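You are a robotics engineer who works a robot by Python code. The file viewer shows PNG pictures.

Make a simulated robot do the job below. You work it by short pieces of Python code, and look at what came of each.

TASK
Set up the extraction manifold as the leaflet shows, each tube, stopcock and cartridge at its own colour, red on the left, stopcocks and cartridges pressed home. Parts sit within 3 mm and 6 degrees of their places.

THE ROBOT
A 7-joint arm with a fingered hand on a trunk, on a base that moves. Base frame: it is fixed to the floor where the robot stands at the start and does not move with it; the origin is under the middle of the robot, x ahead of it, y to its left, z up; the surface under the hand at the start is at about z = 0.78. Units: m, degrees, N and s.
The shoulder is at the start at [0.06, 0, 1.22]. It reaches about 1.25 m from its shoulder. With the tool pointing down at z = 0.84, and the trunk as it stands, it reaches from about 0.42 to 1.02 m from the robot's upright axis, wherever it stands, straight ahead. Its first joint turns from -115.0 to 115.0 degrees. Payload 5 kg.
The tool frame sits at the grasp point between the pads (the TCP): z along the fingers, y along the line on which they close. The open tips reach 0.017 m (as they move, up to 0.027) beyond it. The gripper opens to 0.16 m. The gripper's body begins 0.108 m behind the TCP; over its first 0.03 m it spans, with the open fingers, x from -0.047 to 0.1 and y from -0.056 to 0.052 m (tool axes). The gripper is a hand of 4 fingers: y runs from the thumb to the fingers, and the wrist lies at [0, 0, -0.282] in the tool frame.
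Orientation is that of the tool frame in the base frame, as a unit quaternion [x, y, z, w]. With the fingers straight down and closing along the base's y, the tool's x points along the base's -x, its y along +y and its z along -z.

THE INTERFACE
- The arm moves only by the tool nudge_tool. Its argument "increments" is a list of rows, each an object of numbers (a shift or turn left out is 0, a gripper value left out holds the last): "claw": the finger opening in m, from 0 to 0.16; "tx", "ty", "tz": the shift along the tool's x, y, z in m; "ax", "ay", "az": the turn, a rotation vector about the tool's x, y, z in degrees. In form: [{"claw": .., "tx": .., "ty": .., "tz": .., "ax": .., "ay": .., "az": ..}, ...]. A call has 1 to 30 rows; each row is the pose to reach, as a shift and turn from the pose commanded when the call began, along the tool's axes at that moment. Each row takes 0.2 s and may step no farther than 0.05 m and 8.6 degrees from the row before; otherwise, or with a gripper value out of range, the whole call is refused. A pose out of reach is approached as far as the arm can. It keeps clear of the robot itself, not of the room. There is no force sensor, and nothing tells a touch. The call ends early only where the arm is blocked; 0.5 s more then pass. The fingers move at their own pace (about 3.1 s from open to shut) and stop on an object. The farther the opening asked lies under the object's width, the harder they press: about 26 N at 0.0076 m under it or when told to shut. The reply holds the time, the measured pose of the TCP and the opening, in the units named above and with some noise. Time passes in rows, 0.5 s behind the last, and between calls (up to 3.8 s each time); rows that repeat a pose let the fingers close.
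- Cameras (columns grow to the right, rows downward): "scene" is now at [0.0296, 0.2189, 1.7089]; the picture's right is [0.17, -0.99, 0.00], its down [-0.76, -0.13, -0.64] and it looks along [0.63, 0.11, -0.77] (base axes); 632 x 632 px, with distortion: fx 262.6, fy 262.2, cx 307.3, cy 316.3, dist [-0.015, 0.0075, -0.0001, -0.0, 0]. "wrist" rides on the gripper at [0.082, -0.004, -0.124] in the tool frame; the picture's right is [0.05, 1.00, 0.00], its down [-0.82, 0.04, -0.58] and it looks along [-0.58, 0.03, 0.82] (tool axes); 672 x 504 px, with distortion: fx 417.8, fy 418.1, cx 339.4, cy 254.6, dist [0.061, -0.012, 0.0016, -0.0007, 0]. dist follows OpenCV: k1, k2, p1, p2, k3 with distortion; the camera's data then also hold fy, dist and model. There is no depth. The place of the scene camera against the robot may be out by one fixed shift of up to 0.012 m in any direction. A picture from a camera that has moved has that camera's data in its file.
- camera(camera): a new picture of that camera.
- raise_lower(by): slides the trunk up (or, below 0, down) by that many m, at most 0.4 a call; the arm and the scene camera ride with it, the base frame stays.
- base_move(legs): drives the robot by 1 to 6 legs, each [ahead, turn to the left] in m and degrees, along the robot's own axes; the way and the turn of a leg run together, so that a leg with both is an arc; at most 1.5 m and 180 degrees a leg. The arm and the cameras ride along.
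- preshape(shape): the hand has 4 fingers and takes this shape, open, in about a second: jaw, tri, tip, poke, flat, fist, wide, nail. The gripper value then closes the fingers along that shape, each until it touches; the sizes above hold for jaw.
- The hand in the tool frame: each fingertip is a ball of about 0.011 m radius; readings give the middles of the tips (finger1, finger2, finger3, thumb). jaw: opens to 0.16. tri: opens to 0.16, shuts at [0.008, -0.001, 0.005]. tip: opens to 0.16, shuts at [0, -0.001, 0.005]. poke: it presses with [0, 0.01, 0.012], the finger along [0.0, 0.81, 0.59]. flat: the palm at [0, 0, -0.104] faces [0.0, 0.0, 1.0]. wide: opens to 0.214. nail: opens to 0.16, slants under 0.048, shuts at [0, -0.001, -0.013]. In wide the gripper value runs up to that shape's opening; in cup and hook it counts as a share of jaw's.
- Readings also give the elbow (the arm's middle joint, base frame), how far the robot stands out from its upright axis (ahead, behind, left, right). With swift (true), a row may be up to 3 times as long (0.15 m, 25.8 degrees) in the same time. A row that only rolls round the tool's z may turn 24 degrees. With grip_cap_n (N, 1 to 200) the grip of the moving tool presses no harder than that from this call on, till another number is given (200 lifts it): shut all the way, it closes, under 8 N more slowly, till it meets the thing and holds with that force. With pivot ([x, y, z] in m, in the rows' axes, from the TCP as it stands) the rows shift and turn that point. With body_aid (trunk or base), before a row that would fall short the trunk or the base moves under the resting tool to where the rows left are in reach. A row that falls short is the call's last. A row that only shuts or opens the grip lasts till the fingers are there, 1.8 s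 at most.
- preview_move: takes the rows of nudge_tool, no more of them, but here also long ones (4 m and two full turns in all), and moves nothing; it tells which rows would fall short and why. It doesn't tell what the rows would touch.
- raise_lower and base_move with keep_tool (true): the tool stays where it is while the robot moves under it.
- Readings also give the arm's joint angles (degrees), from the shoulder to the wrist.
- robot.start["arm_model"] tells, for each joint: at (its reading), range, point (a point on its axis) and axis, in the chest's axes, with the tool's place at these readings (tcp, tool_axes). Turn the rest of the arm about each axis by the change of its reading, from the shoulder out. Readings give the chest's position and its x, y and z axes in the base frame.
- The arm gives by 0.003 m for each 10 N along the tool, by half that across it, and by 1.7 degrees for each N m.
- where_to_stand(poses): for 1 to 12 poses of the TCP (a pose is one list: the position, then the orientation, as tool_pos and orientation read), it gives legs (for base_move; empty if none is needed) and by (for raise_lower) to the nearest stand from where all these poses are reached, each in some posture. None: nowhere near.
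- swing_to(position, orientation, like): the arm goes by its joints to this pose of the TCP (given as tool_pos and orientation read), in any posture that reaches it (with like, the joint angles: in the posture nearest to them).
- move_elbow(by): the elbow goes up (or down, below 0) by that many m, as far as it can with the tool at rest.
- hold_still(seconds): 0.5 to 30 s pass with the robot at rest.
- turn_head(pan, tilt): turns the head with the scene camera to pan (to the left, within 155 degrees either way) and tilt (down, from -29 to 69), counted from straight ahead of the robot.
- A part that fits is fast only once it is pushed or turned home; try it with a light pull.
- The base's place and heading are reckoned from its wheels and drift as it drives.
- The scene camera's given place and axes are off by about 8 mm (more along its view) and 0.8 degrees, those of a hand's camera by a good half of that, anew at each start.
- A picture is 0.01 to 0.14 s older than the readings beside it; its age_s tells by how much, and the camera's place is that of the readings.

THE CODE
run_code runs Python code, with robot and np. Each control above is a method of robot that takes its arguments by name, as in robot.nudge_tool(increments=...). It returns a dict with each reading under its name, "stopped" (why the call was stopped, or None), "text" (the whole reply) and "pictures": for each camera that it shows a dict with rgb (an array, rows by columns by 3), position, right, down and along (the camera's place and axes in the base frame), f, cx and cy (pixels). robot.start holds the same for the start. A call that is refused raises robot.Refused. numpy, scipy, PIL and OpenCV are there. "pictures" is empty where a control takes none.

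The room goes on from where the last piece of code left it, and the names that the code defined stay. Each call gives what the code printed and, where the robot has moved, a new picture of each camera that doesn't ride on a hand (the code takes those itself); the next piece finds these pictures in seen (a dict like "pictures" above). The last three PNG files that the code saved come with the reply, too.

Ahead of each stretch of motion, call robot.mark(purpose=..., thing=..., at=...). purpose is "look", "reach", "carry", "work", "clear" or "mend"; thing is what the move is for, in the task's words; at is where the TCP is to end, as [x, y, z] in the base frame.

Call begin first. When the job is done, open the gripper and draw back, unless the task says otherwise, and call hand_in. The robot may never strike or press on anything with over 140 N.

Request:
begin()

```text
The code runs in /workdir/runs/start0.
t: 0.0
tool_pos: [0.6604, 0.3255, 1.1546]
orientation: [0.0, 1.0, 0.0, 0.0]
width: 0.1601
shape: jaw
fingertips: [[0.0303, 0.0895, 0.0074], [0.0005, 0.0898, 0.007], [-0.0303, 0.0906, 0.006], [-0.0001, -0.092, 0.004]]
joint angles: [-21.5, 27.7, 9.4, 94.3, -5.2, 58.4, -57.4]
elbow: [0.3117, 0.1072, 1.6429]
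trunk travel left (down, up): [-0.575, 0.415]
robot x, y, heading: [-0.0041, 0.0005, 0.1]
stands out: [0.727, 0.31, 0.429, 0.35]
chest position: [0.0012, 0.0004, 1.2194]
chest axes: [[1.0, 0.0, -0.0001], [0.0, 1.0, -0.0002], [0.0001, 0.0002, 1.0]]
head pan, tilt: [9.7, 50.5]
at 0 s; pictures: scene
```

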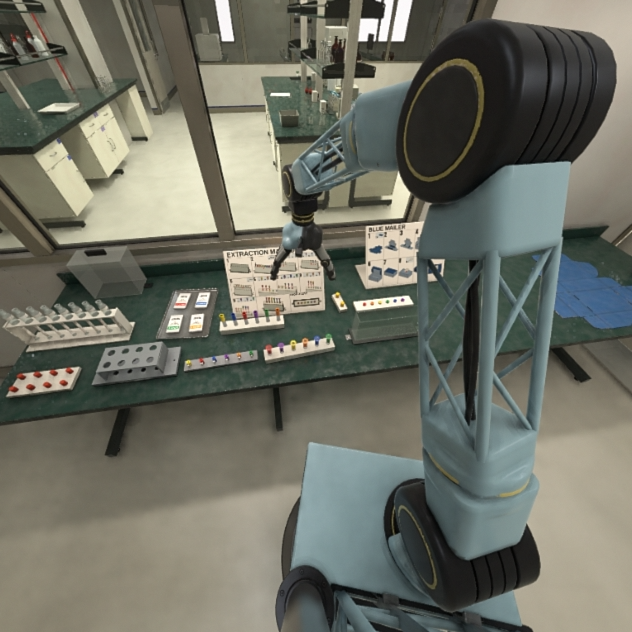

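```python
from PIL import Image
import cv2, json
print(robot.start.keys())
print(robot.start['arm_model'])
r=robot.camera(camera='wrist')
w0=r['pictures']['wrist']
print({k:v for k,v in w0.items() if k!='rgb'})
Image.fromarray(w0['rgb']).resize((1344,1008),Image.LANCZOS).save('w0.png')
r=robot.camera(camera='scene')
s0=r['pictures']['scene']
print({k:v for k,v in s0.items() if k!='rgb'})
Image.fromarray(s0['rgb']).crop((150,210,450,410)).resize((1500,1000),Image.LANCZOS).save('s0.png')
Image.fromarray(s0['rgb']).crop((0,230,300,430)).resize((1500,1000),Image.LANCZOS).save('s1.png')
```

```text
dict_keys(['stopped', 'text', 't', 'tool_pos', 'orientation', 'width', 'shape', 'fingertips', 'joint angles', 'elbow', 'trunk travel left (down, up)', 'robot x, y, heading', 'stands out', 'chest position', 'chest axes', 'head pan, tilt', 'pictures', 'arm_model'])
{'at': [-21.53, 27.75, 9.43, 94.27, -5.17, 58.41, -57.38], 'range': [[-112.0, 112.0], [-18.0, 155.0], [-147.0, 147.0], [2.0, 147.0], [-164.0, 164.0], [-115.0, 115.0], [-172.0, 172.0]], 'point': [[0.0599, -0.0002, -0.0999], [0.0599, -0.0002, 0.0001], [0.1247, 0.0253, 0.1326], [0.3085, 0.1054, 0.4221], [0.4354, 0.182, 0.3815], [0.6603, 0.3258, 0.2174], [0.6604, 0.3258, 0.1474]], 'axis': [[0.0001, 0.0002, -1.0], [-0.367, 0.9302, 0.0002], [0.433, 0.1707, 0.8851], [-0.497, 0.8644, 0.0764], [0.7177, 0.459, -0.5237], [-0.5389, 0.8424, -0.0003], [0.0003, -0.0001, -1.0]], 'slides': [False, False, False, False, False, False, False], 'tcp': [0.6604, 0.3257, -0.0643], 'tool_axes': [[-1.0, 0.0001, -0.0003], [0.0001, 1.0, -0.0001], [0.0003, -0.0001, -1.0]]}
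{'position': array([0.579 , 0.3223, 1.2797]), 'right': array([-5.250e-02,  9.986e-01, -3.000e-04]), 'down': array([0.8148, 0.0431, 0.5781]), 'along': array([ 0.5773,  0.0301, -0.816 ]), 'f': 417.8, 'cx': 339.4, 'cy': 254.6, 'fy': 418.1, 'dist': array([ 0.061 , -0.012 ,  0.0016, -0.0007,  0.    ]), 'model': 'radial', 'age_s': 0.103}
{'position': array([0.0296, 0.2189, 1.7089]), 'right': array([ 1.687e-01, -9.857e-01,  2.000e-04]), 'down': array([-0.761 , -0.1304, -0.6355]), 'along': array([ 0.6264,  0.1071, -0.7721]), 'f': 262.6, 'cx': 307.3, 'cy': 316.3, 'fy': 262.2, 'dist': array([-0.015 ,  0.0075, -0.0001, -0.    ,  0.    ]), 'model': 'radial', 'age_s': 0.111}
at 0 s; pictures: w0.png, s0.png, s1.png
```

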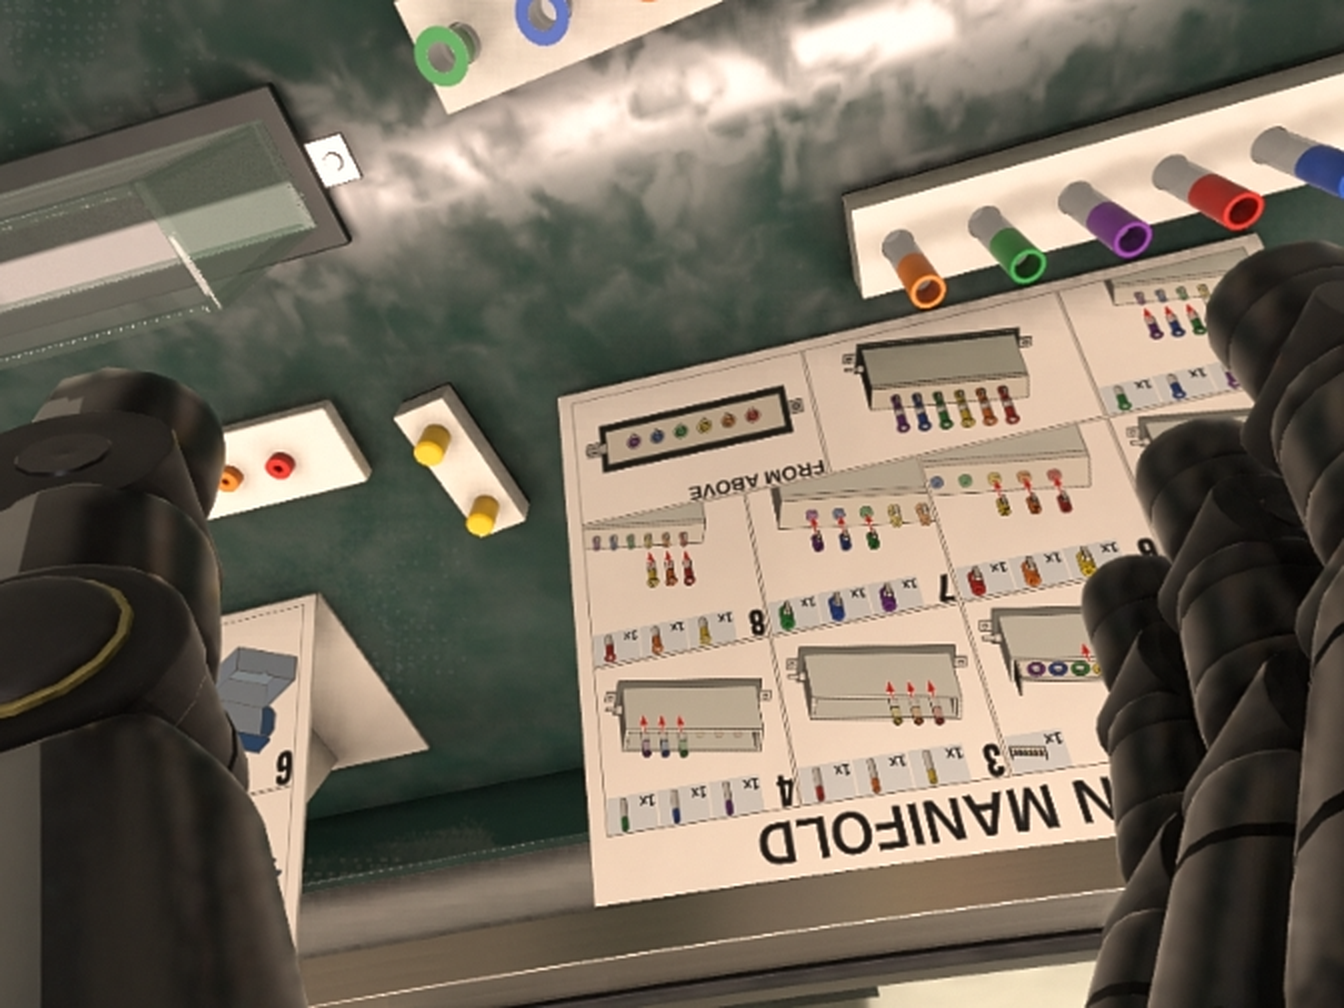

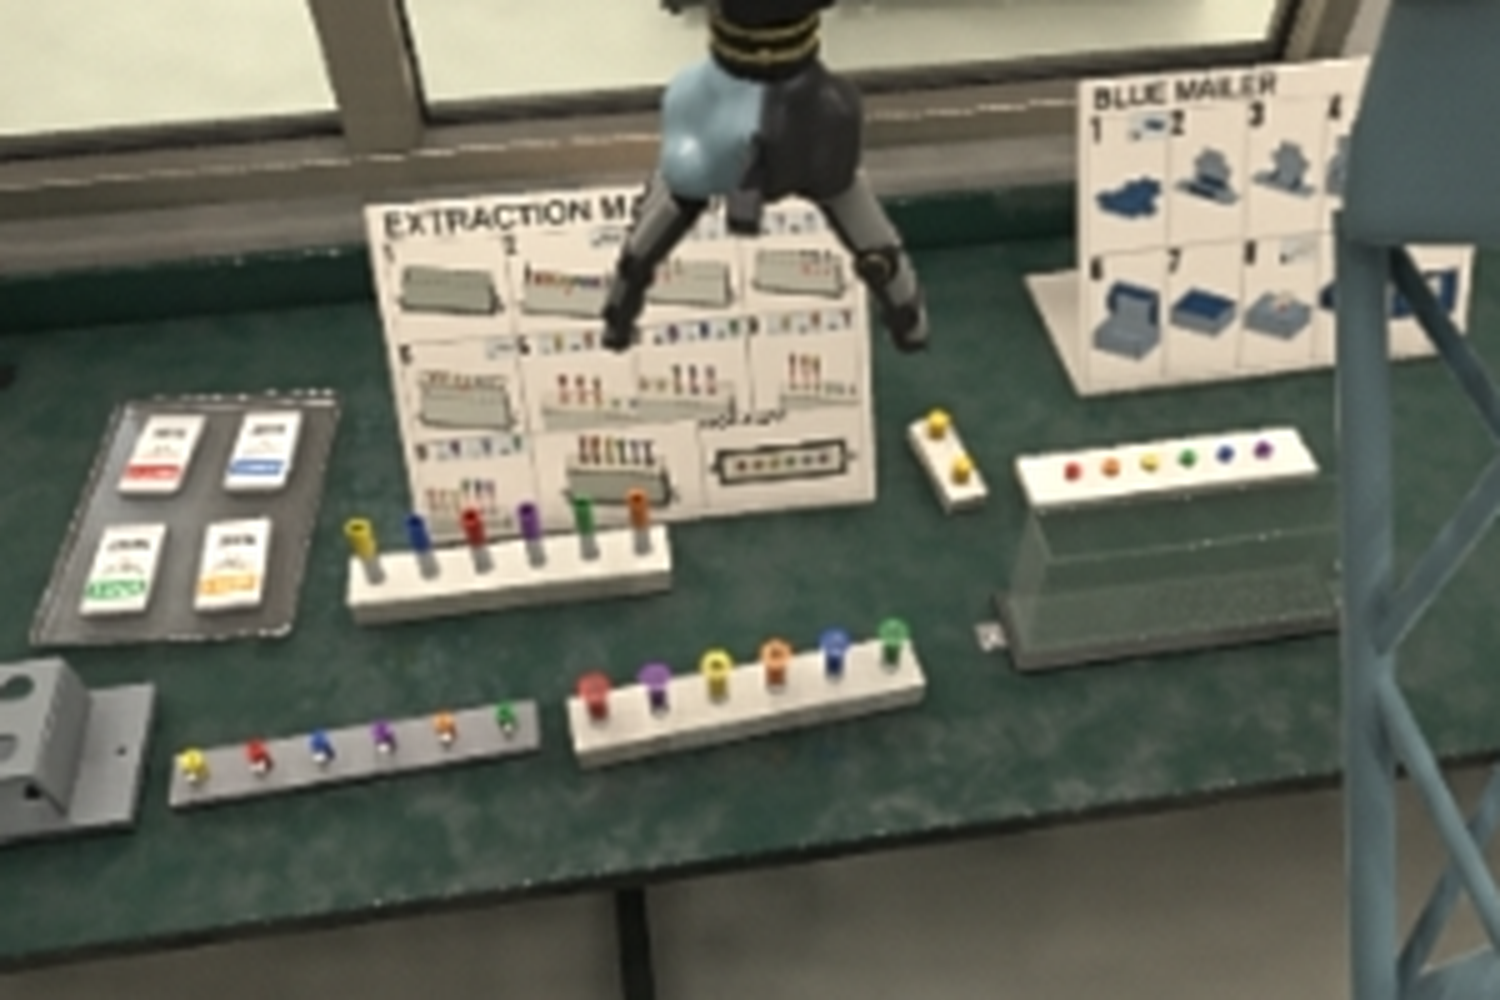

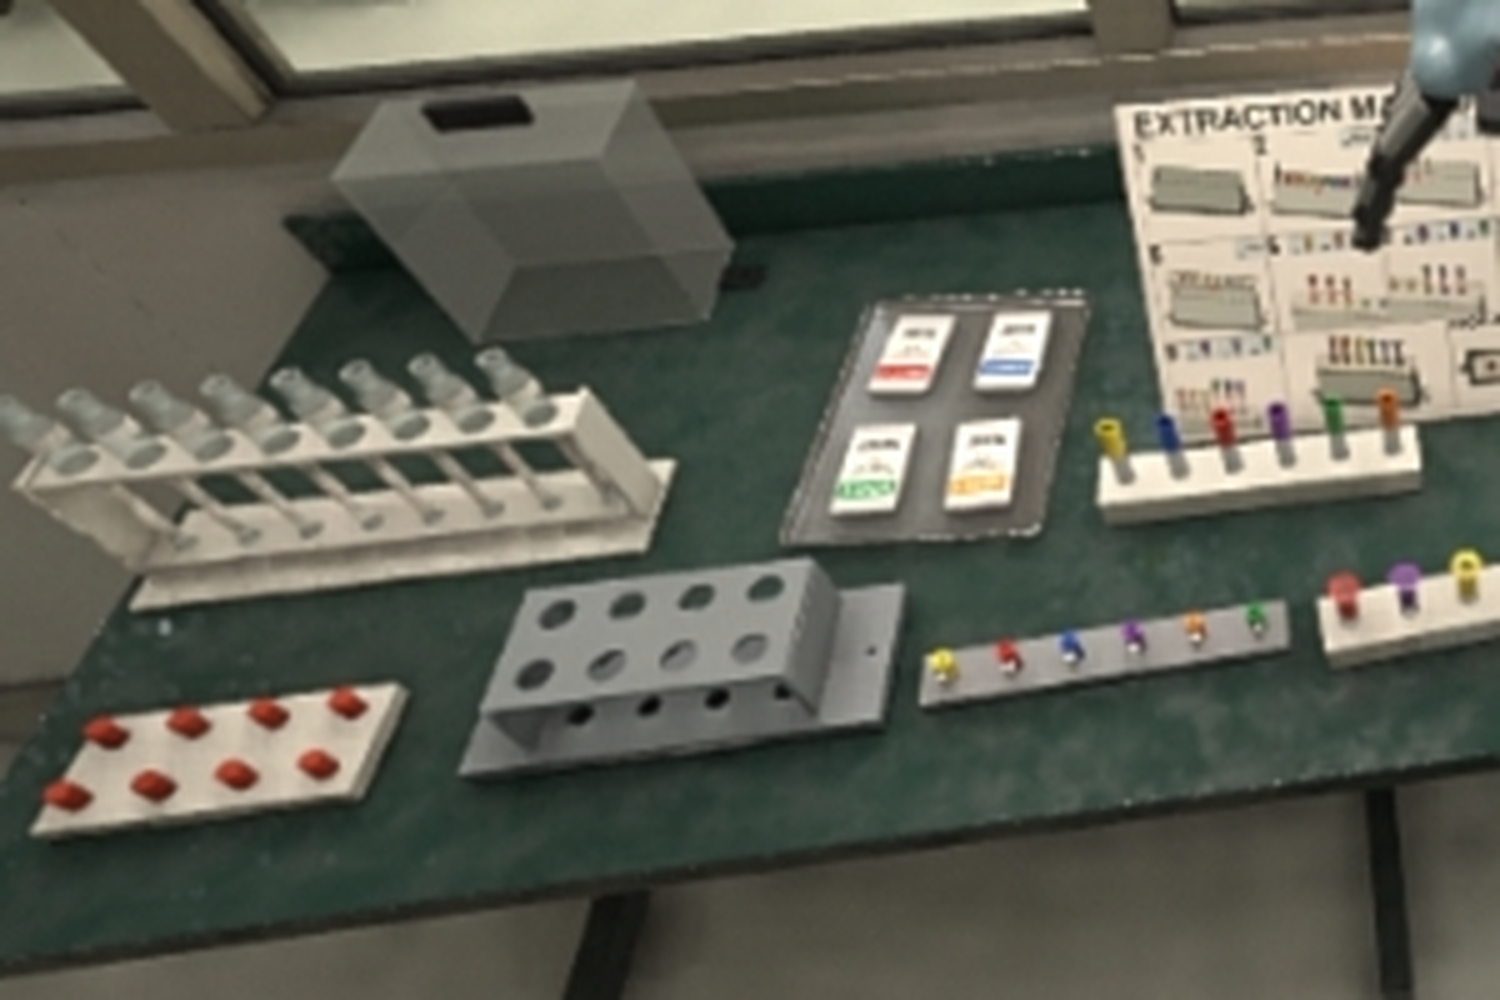

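```python
im=Image.fromarray(w0['rgb']).rotate(180)
im.crop((30,40,420,390)).resize((1560,1400),Image.LANCZOS).save('a.png')
Image.fromarray(s0['rgb']).crop((332,200,632,400)).resize((1500,1000),Image.LANCZOS).save('b.png')
```

```text
at 0 s; pictures: a.png, b.png
```

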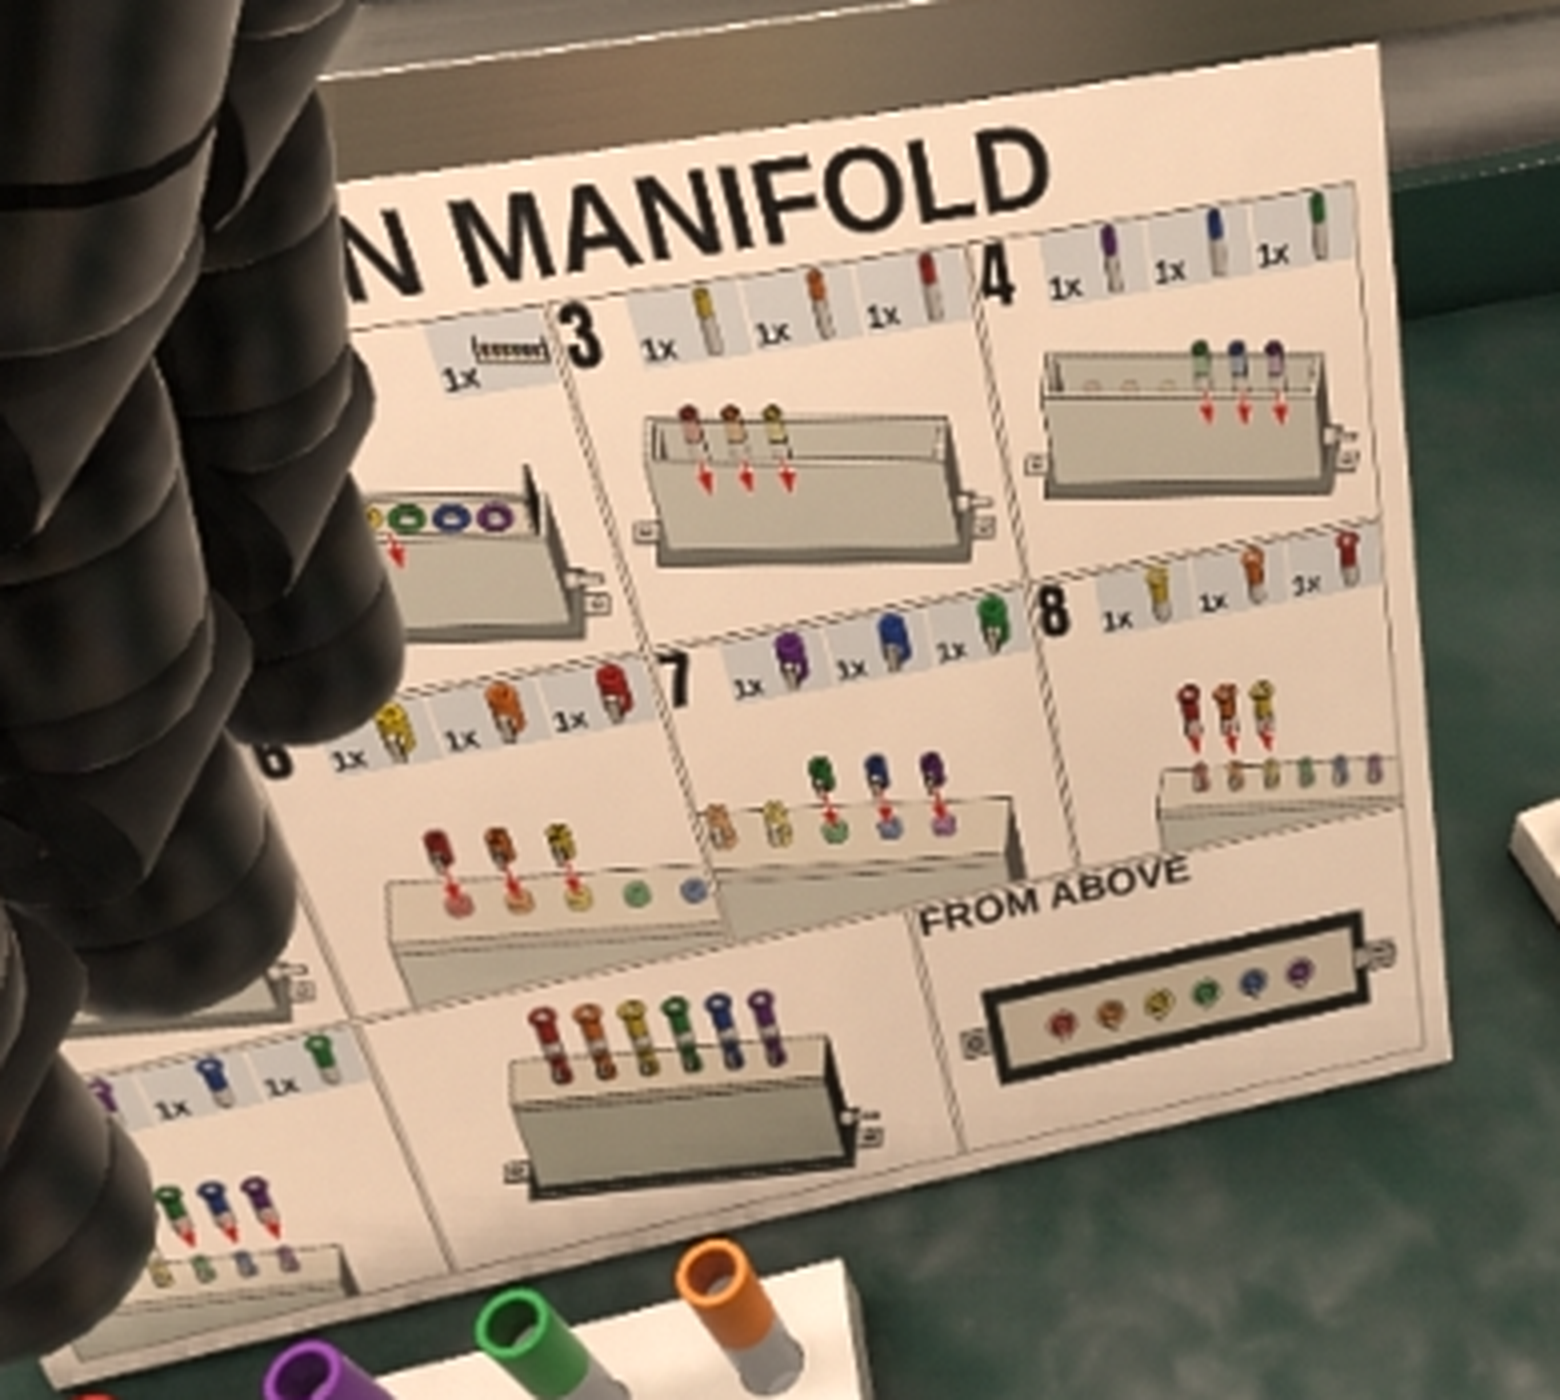

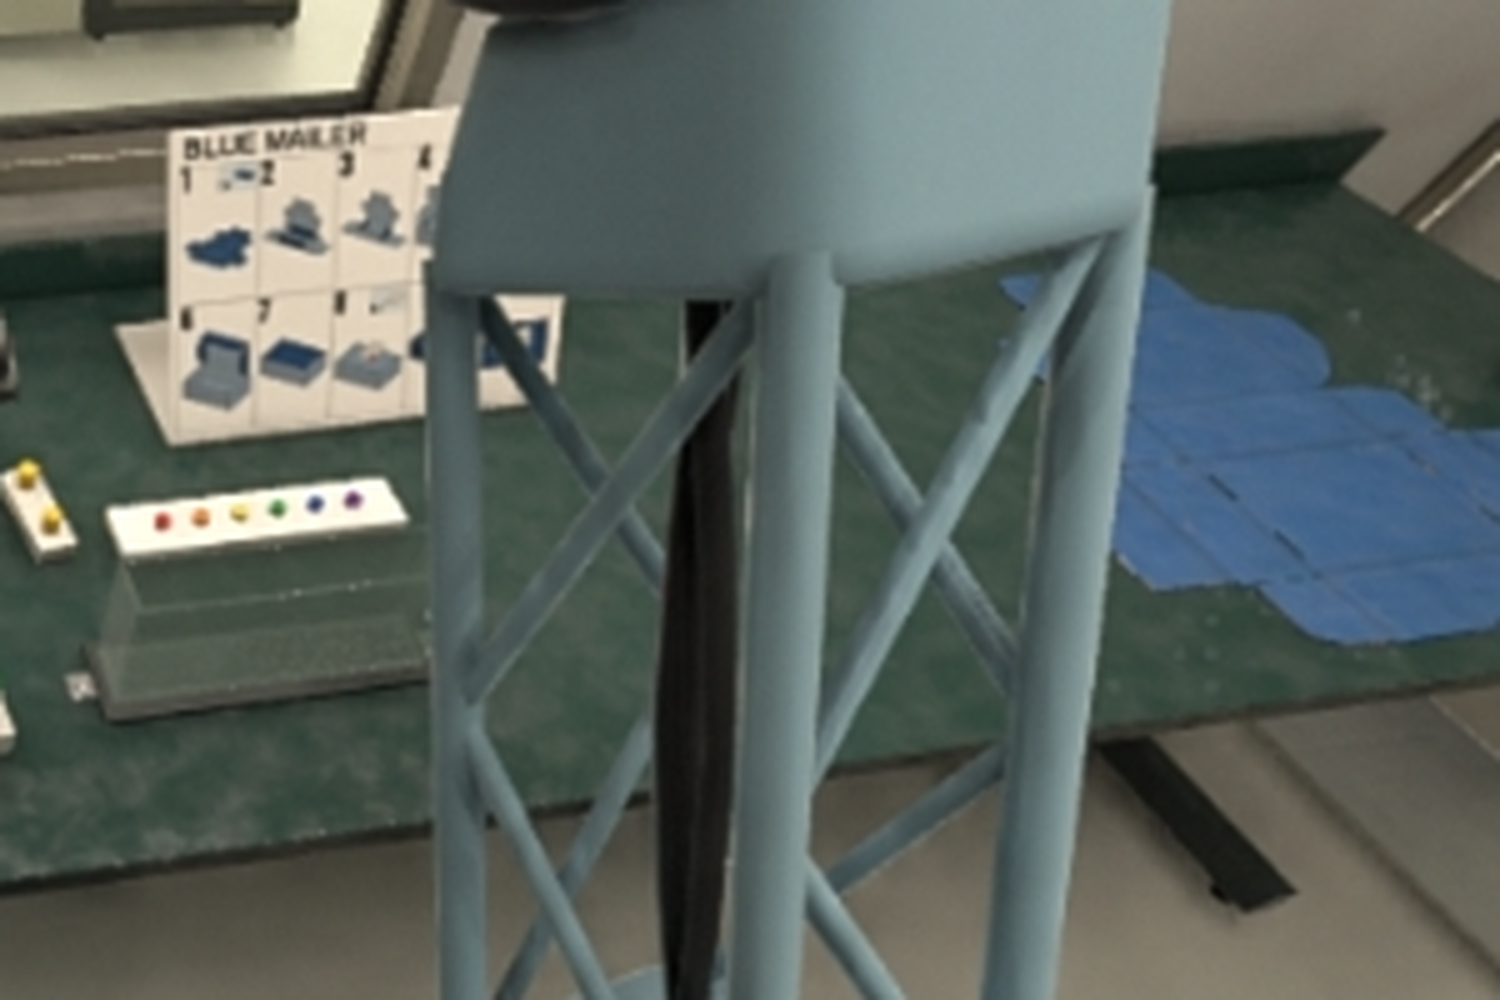

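```python
from scipy.spatial.transform import Rotation as Rot
def camK(p):
    return np.array([[p['f'],0,p['cx']],[0,p.get('fy',p['f']),p['cy']],[0,0,1.]]), np.array(p.get('dist',np.zeros(5)),float)
def camR(p):
    M=np.array([p['right'],p['down'],p['along']],float)
    U,S,Vt=np.linalg.svd(M); return U@Vt
def ray(p,u,v):
    K,D=camK(p)
    n=cv2.undistortPoints(np.array([[[u,v]]],float),K,D)[0,0]
    d=camR(p).T@np.array([n[0],n[1],1.]); return np.array(p['position'],float), d/np.linalg.norm(d)
def onz(p,u,v,z):
    o,d=ray(p,u,v); return o+d*(z-o[2])/d[2]
def proj(p,X):
    X=np.atleast_2d(np.array(X,float)); K,D=camK(p)
    c=(X-np.array(p['position']))@camR(p).T
    x=c[:,0]/c[:,2]; y=c[:,1]/c[:,2]; r2=x*x+y*y
    k=1+D[0]*r2+D[1]*r2**2+D[4]*r2**3
    xd=x*k+2*D[2]*x*y+D[3]*(r2+2*x*x); yd=y*k+D[2]*(r2+2*y*y)+2*D[3]*x*y
    return np.stack([K[0,0]*xd+K[0,2],K[1,1]*yd+K[1,2]],1)
def tri(obs):
    A=np.zeros((3,3));b=np.zeros(3)
    for p,u,v in obs:
        o,d=ray(p,u,v); M=np.eye(3)-np.outer(d,d); A+=M; b+=M@o
    X=np.linalg.solve(A,b)
    return X,[np.round(proj(p,X)[0]-[u,v],1) for p,u,v in obs]
def topdown(p,z,xr,yr,res=0.001,grid=0.05):
    xs=np.arange(xr[1],xr[0],-res); ys=np.arange(yr[1],yr[0],-res)
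    Y,X=np.meshgrid(ys,xs)
    uv=proj(p,np.stack([X.ravel(),Y.ravel(),np.full(X.size,z)],1)).astype(np.float32)
    im=cv2.remap(p['rgb'],uv[:,0].reshape(X.shape),uv[:,1].reshape(X.shape),cv2.INTER_CUBIC)
    im=np.ascontiguousarray(im)
    if grid:
        for x in np.arange(np.ceil(xr[0]/grid)*grid,xr[1],grid):
            r_=int(round((xr[1]-x)/res)); cv2.line(im,(0,r_),(14,r_),(255,255,0),1); cv2.putText(im,'%.2f'%x,(16,r_+4),0,0.4,(255,255,0),1)
        for y in np.arange(np.ceil(yr[0]/grid)*grid,yr[1],grid):
            c_=int(round((yr[1]-y)/res)); cv2.line(im,(c_,0),(c_,14),(255,255,0),1); cv2.putText(im,'%.2f'%y,(c_-14,26),0,0.4,(255,255,0),1)
    return im
def crop(p,box,scale,name,rot=False):
    im=Image.fromarray(p['rgb']).crop(box); im=im.resize((int(im.width*scale),int(im.height*scale)),Image.BICUBIC)
    if rot: im=im.rotate(180)
    im.save(name)
Image.fromarray(topdown(s0,0.78,(0.4,1.2),(-0.6,1.0),0.001,0.1)).save('a.png')
Image.fromarray(topdown(w0,0.78,(0.55,1.15),(-0.1,0.8),0.0007,0.05)).save('b.png')
crop(s0,(330,270,450,370),12,'c.png')
```

```text
at 0 s; pictures: a.png, b.png, c.png
```

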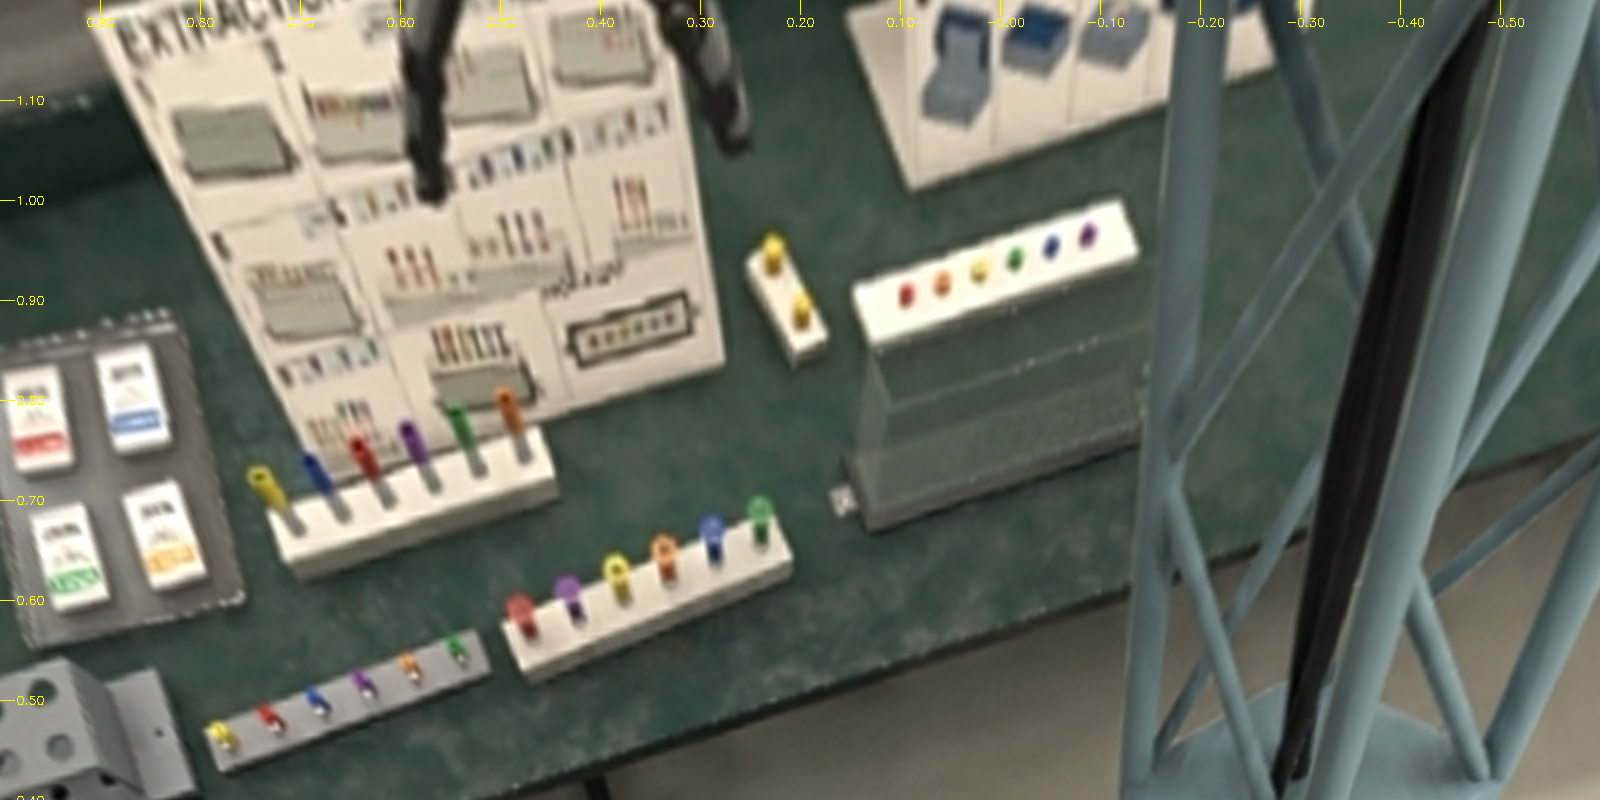

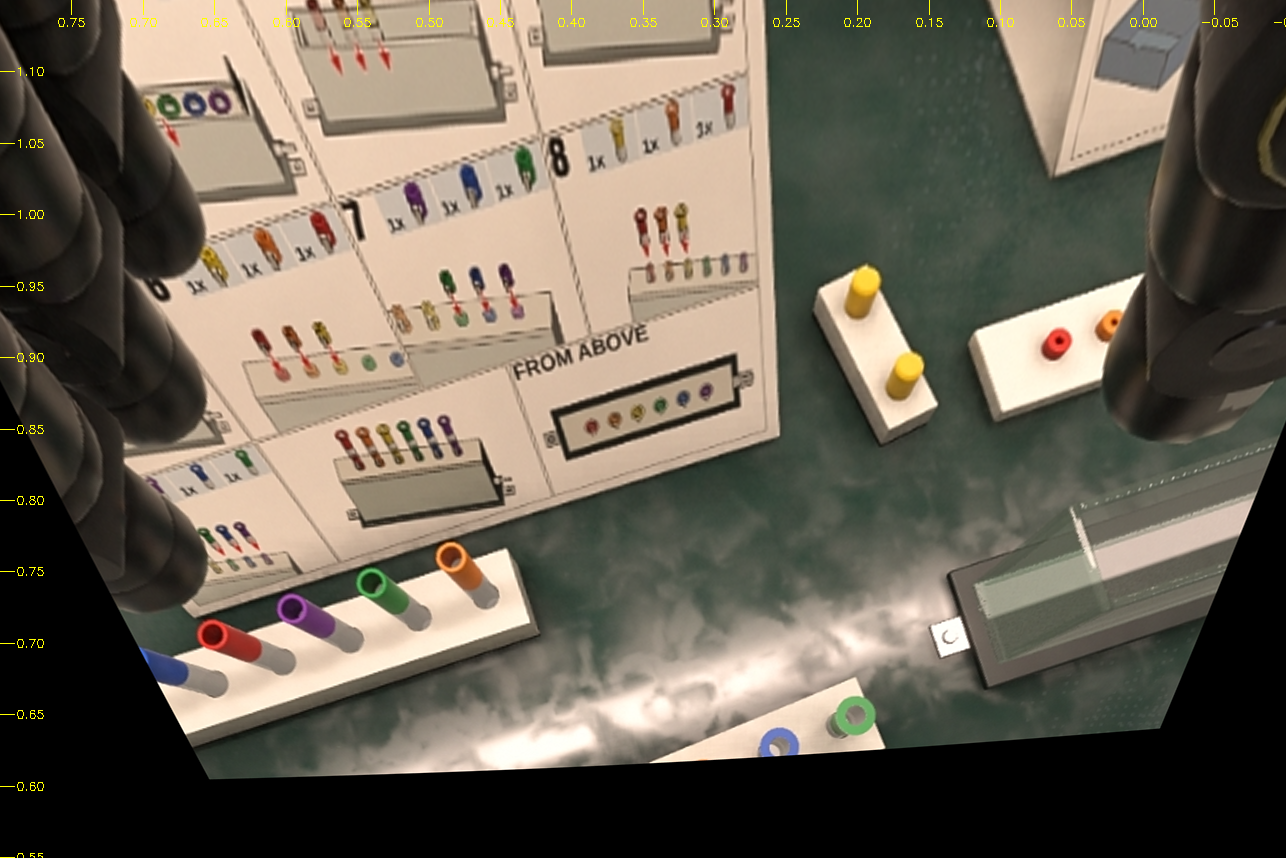

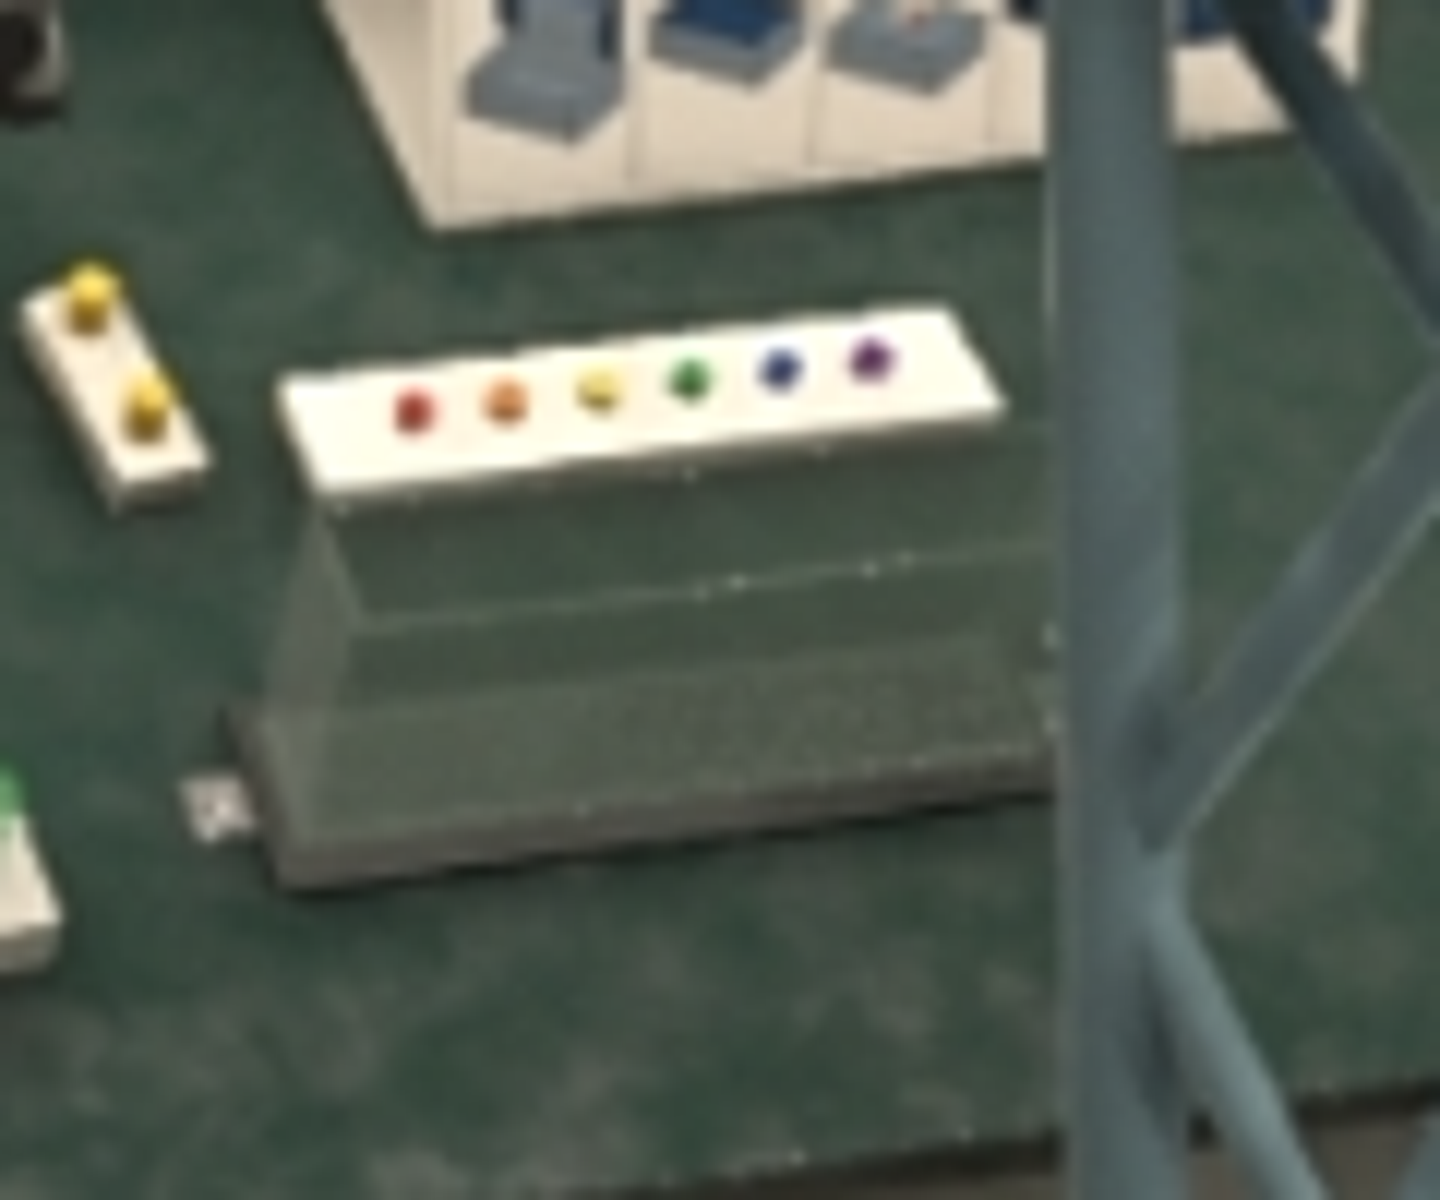

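```python
def sc(u,v): return (150+u/5-0.5,210+v/5-0.5)
def wc(u,v): return (u/2-0.5,v/2-0.5)
for name,a,b in [('lid red',sc(1073,469),wc(281,465)),('lid or',sc(1111,466),wc(231,479)),('tube orange top',sc(638,497),wc(927,290)),('tube green top',sc(584,503),wc(1028,264)),('tube red',sc(472,517),wc(1243,209)),('cart green',sc(893,632),wc(441,55)),('tank screw',sc(990,636),wc(333,160)),('leaflet corner',sc(876,499),wc(558,397)),('lid corner',sc(1030,503),wc(329,404))]:
    print(name,tri([(s0,*a),(w0,*b)]))
crop(w0,(0,20,220,300),6,'a.png',True)
crop(s0,(215,240,335,325),12,'b.png')
```

```text
lid red (array([0.86237727, 0.09757872, 0.83827286]), [array([ 1. , -1.3]), array([ 3.5, -5.1])])
lid or (array([0.87609592, 0.06337084, 0.8346815 ]), [array([ 0.9, -1.5]), array([ 3.5, -5.5])])
tube orange top (array([0.72878004, 0.46218813, 0.86737221]), [array([1.4, 0.6]), array([6.5, 1.3])])
tube green top (array([0.71392432, 0.50717991, 0.86746193]), [array([1. , 0.6]), array([5. , 1.7])])
tube red (array([0.684856  , 0.59865761, 0.86516626]), [array([0.6, 0.6]), array([3.4, 1.8])])
cart green (array([0.63221032, 0.23099495, 0.86893219]), [array([ 2.1, -0.8]), array([ 9.3, -4.5])])
tank screw (array([0.69299364, 0.15163078, 0.80033154]), [array([ 1.9, -1.2]), array([ 7.4, -5.2])])
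leaflet corner (array([0.82604047, 0.26582415, 0.80307308]), [array([ 1.8, -1. ]), array([ 6.2, -4. ])])
lid corner (array([0.82311857, 0.13153838, 0.82954212]), [array([ 1.3, -1.4]), array([ 4.6, -5.3])])
at 0 s; pictures: a.png, b.png
```

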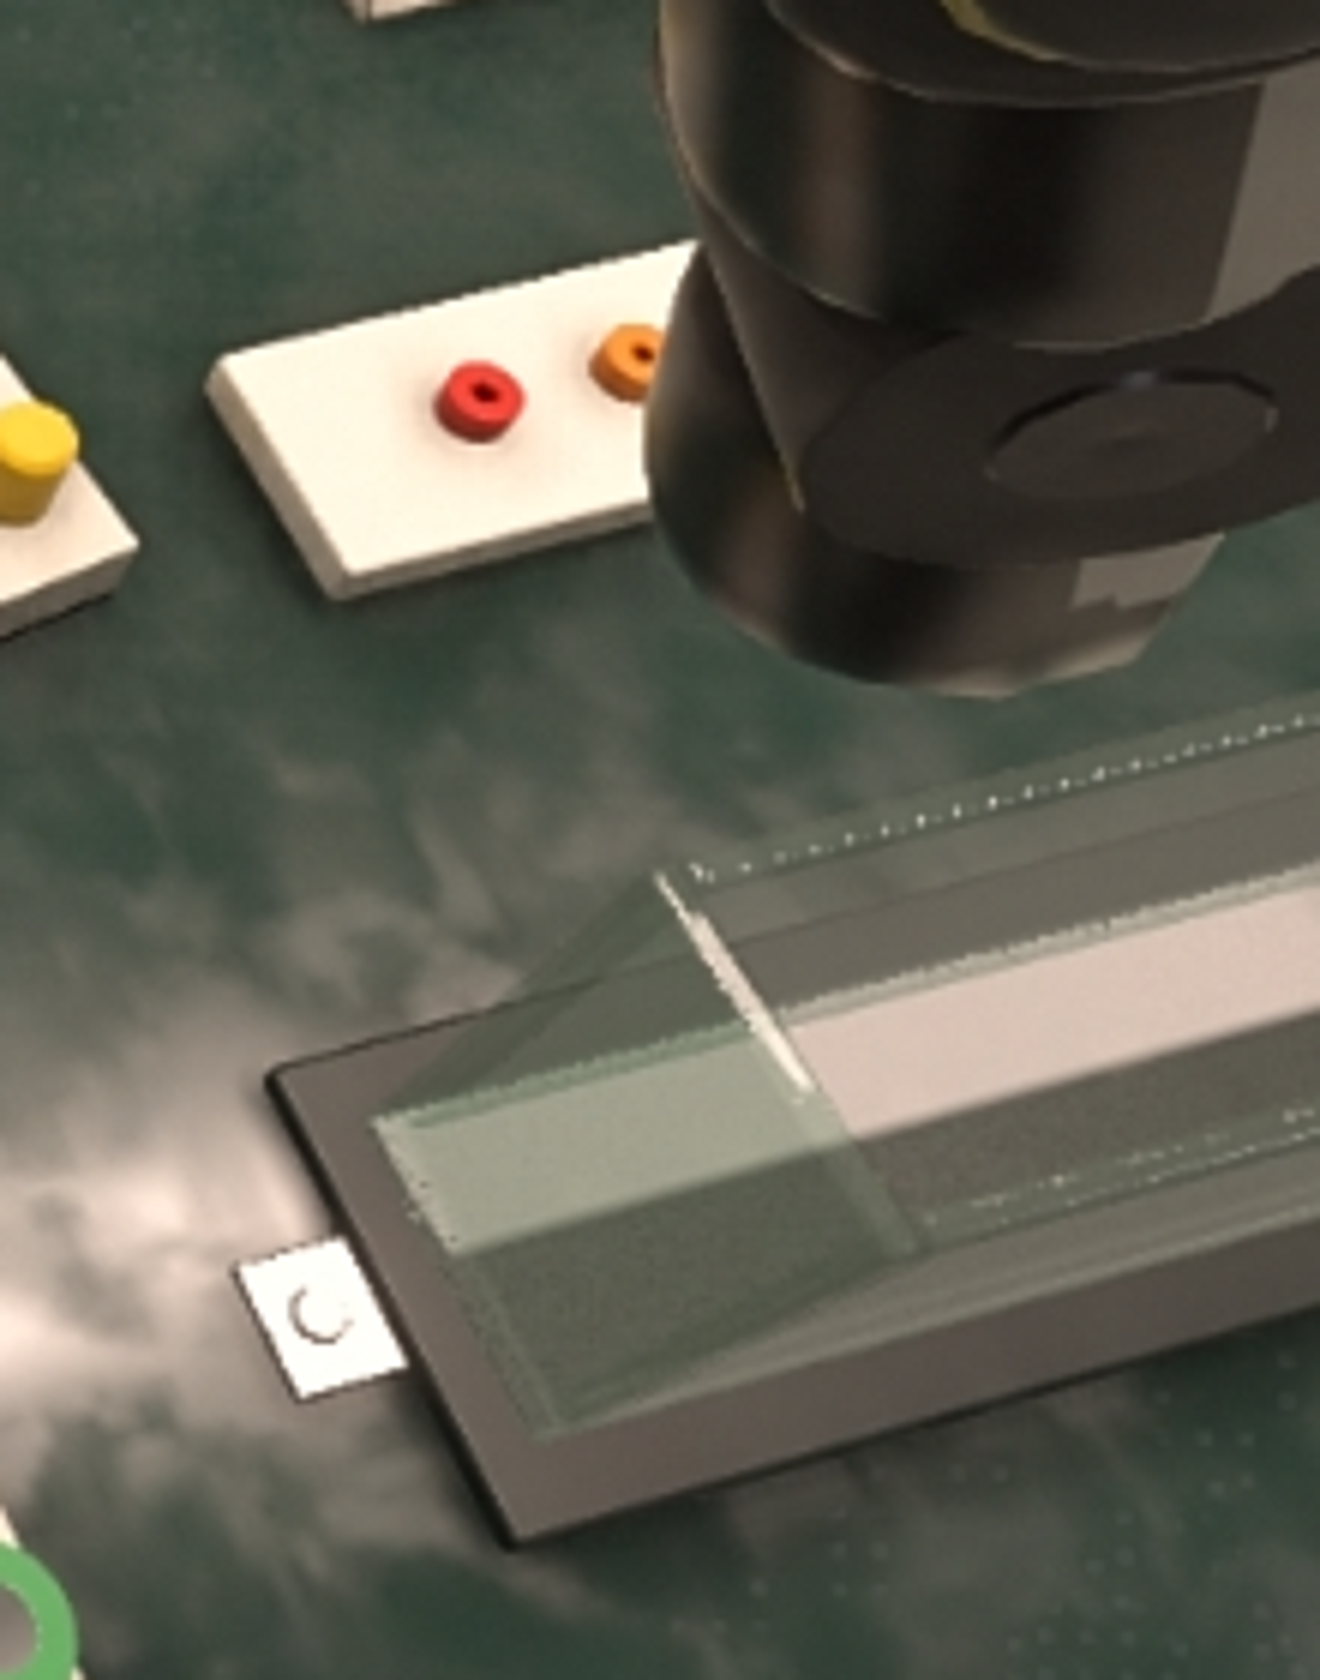

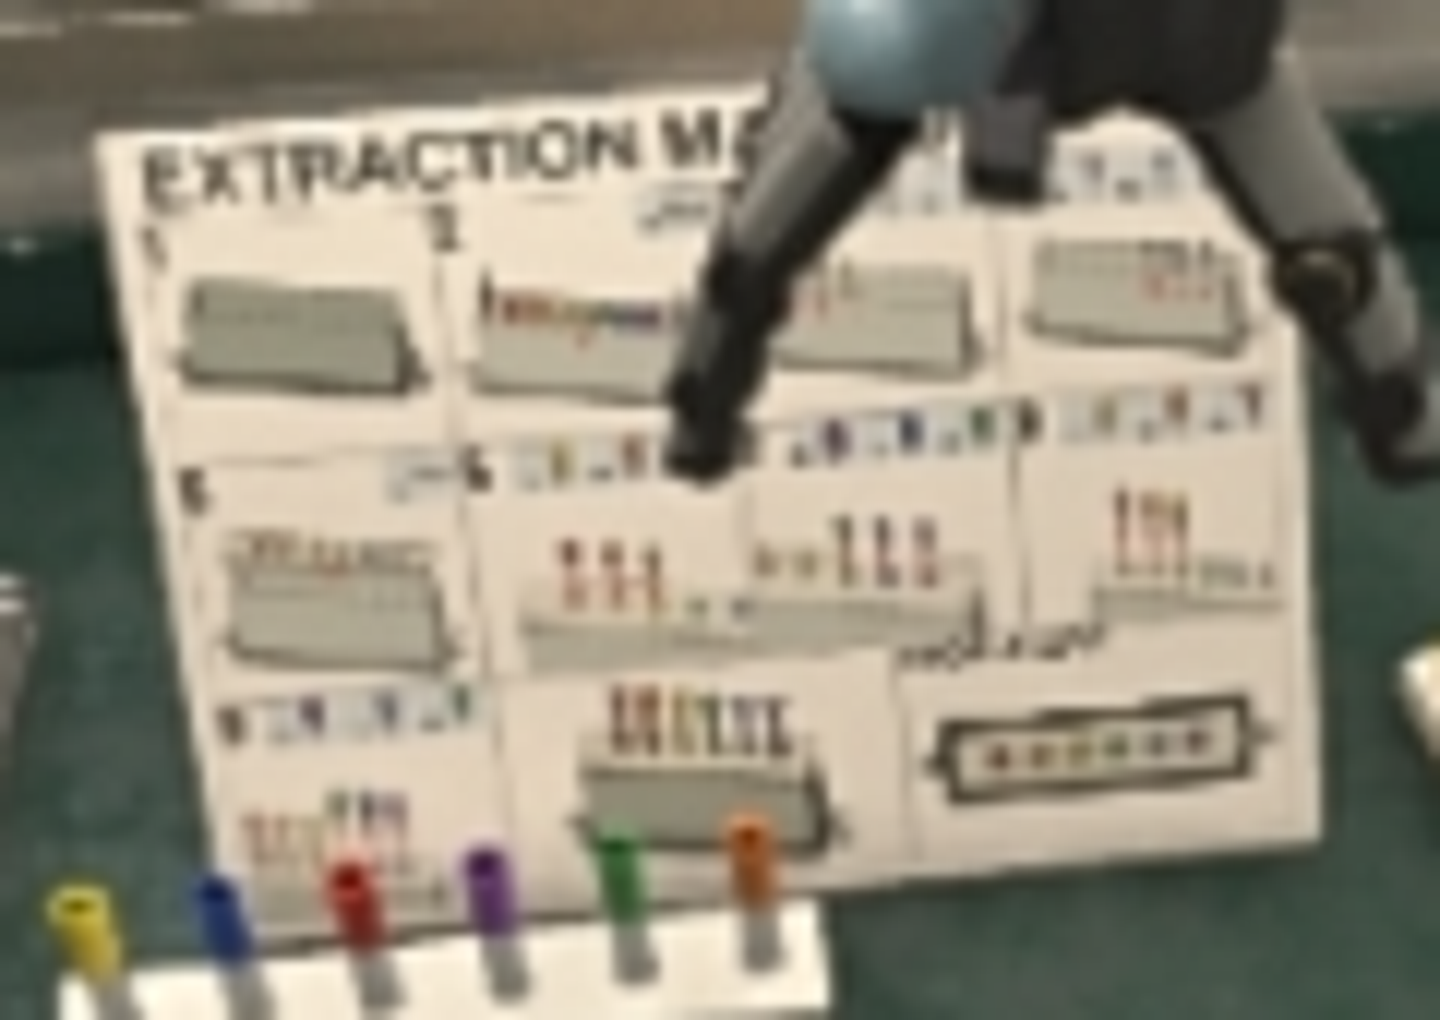

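```python
robot.mark(purpose='look',thing='tube rack of the manifold',at=[0.6604,0.3255,1.1546])
r=robot.turn_head(pan=-55,tilt=45)
print(r['text'])
```

```text
t: 1.8
tool_pos: [0.6604, 0.3255, 1.1546]
orientation: [0.0, 1.0, 0.0, 0.0]
width: 0.1601
shape: jaw
fingertips: [[0.0303, 0.0895, 0.0074], [0.0005, 0.0898, 0.007], [-0.0303, 0.0906, 0.006], [-0.0001, -0.092, 0.004]]
joint angles: [-21.5, 27.7, 9.4, 94.3, -5.2, 58.4, -57.4]
elbow: [0.3117, 0.1072, 1.6429]
trunk travel left (down, up): [-0.575, 0.415]
robot x, y, heading: [-0.0041, 0.0005, 0.1]
stands out: [0.727, 0.31, 0.428, 0.35]
chest position: [0.0012, 0.0004, 1.2194]
chest axes: [[1.0, 0.0, -0.0001], [0.0, 1.0, -0.0002], [0.0001, 0.0002, 1.0]]
head pan, tilt: [-54.9, 44.9]
at 2 s; pictures: scene
```

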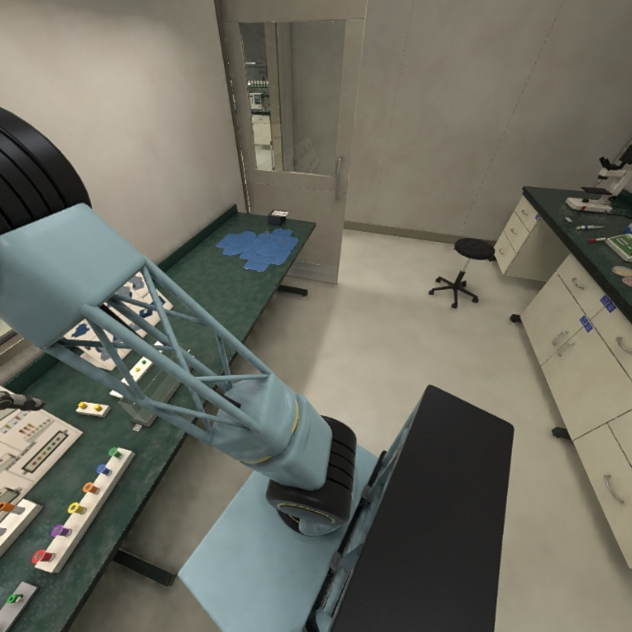

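```python
s1=seen['scene']
print({k:v for k,v in s1.items() if k!='rgb'})
crop(s1,(60,280,260,460),7,'a.png')
crop(s1,(160,180,340,300),7,'b.png')
crop(s1,(492,140,632,320),7,'c.png')
```

```text
{'position': array([-0.0039,  0.1239,  1.7182]), 'right': array([-8.182e-01, -5.749e-01,  2.000e-04]), 'down': array([-0.4059,  0.5775, -0.7083]), 'along': array([ 0.4071, -0.5796, -0.7059]), 'f': 262.6, 'cx': 307.3, 'cy': 316.3, 'fy': 262.2, 'dist': array([-0.015 ,  0.0075, -0.0001, -0.    ,  0.    ]), 'model': 'radial', 'age_s': 0.092}
at 2 s; pictures: a.png, b.png, c.png
```

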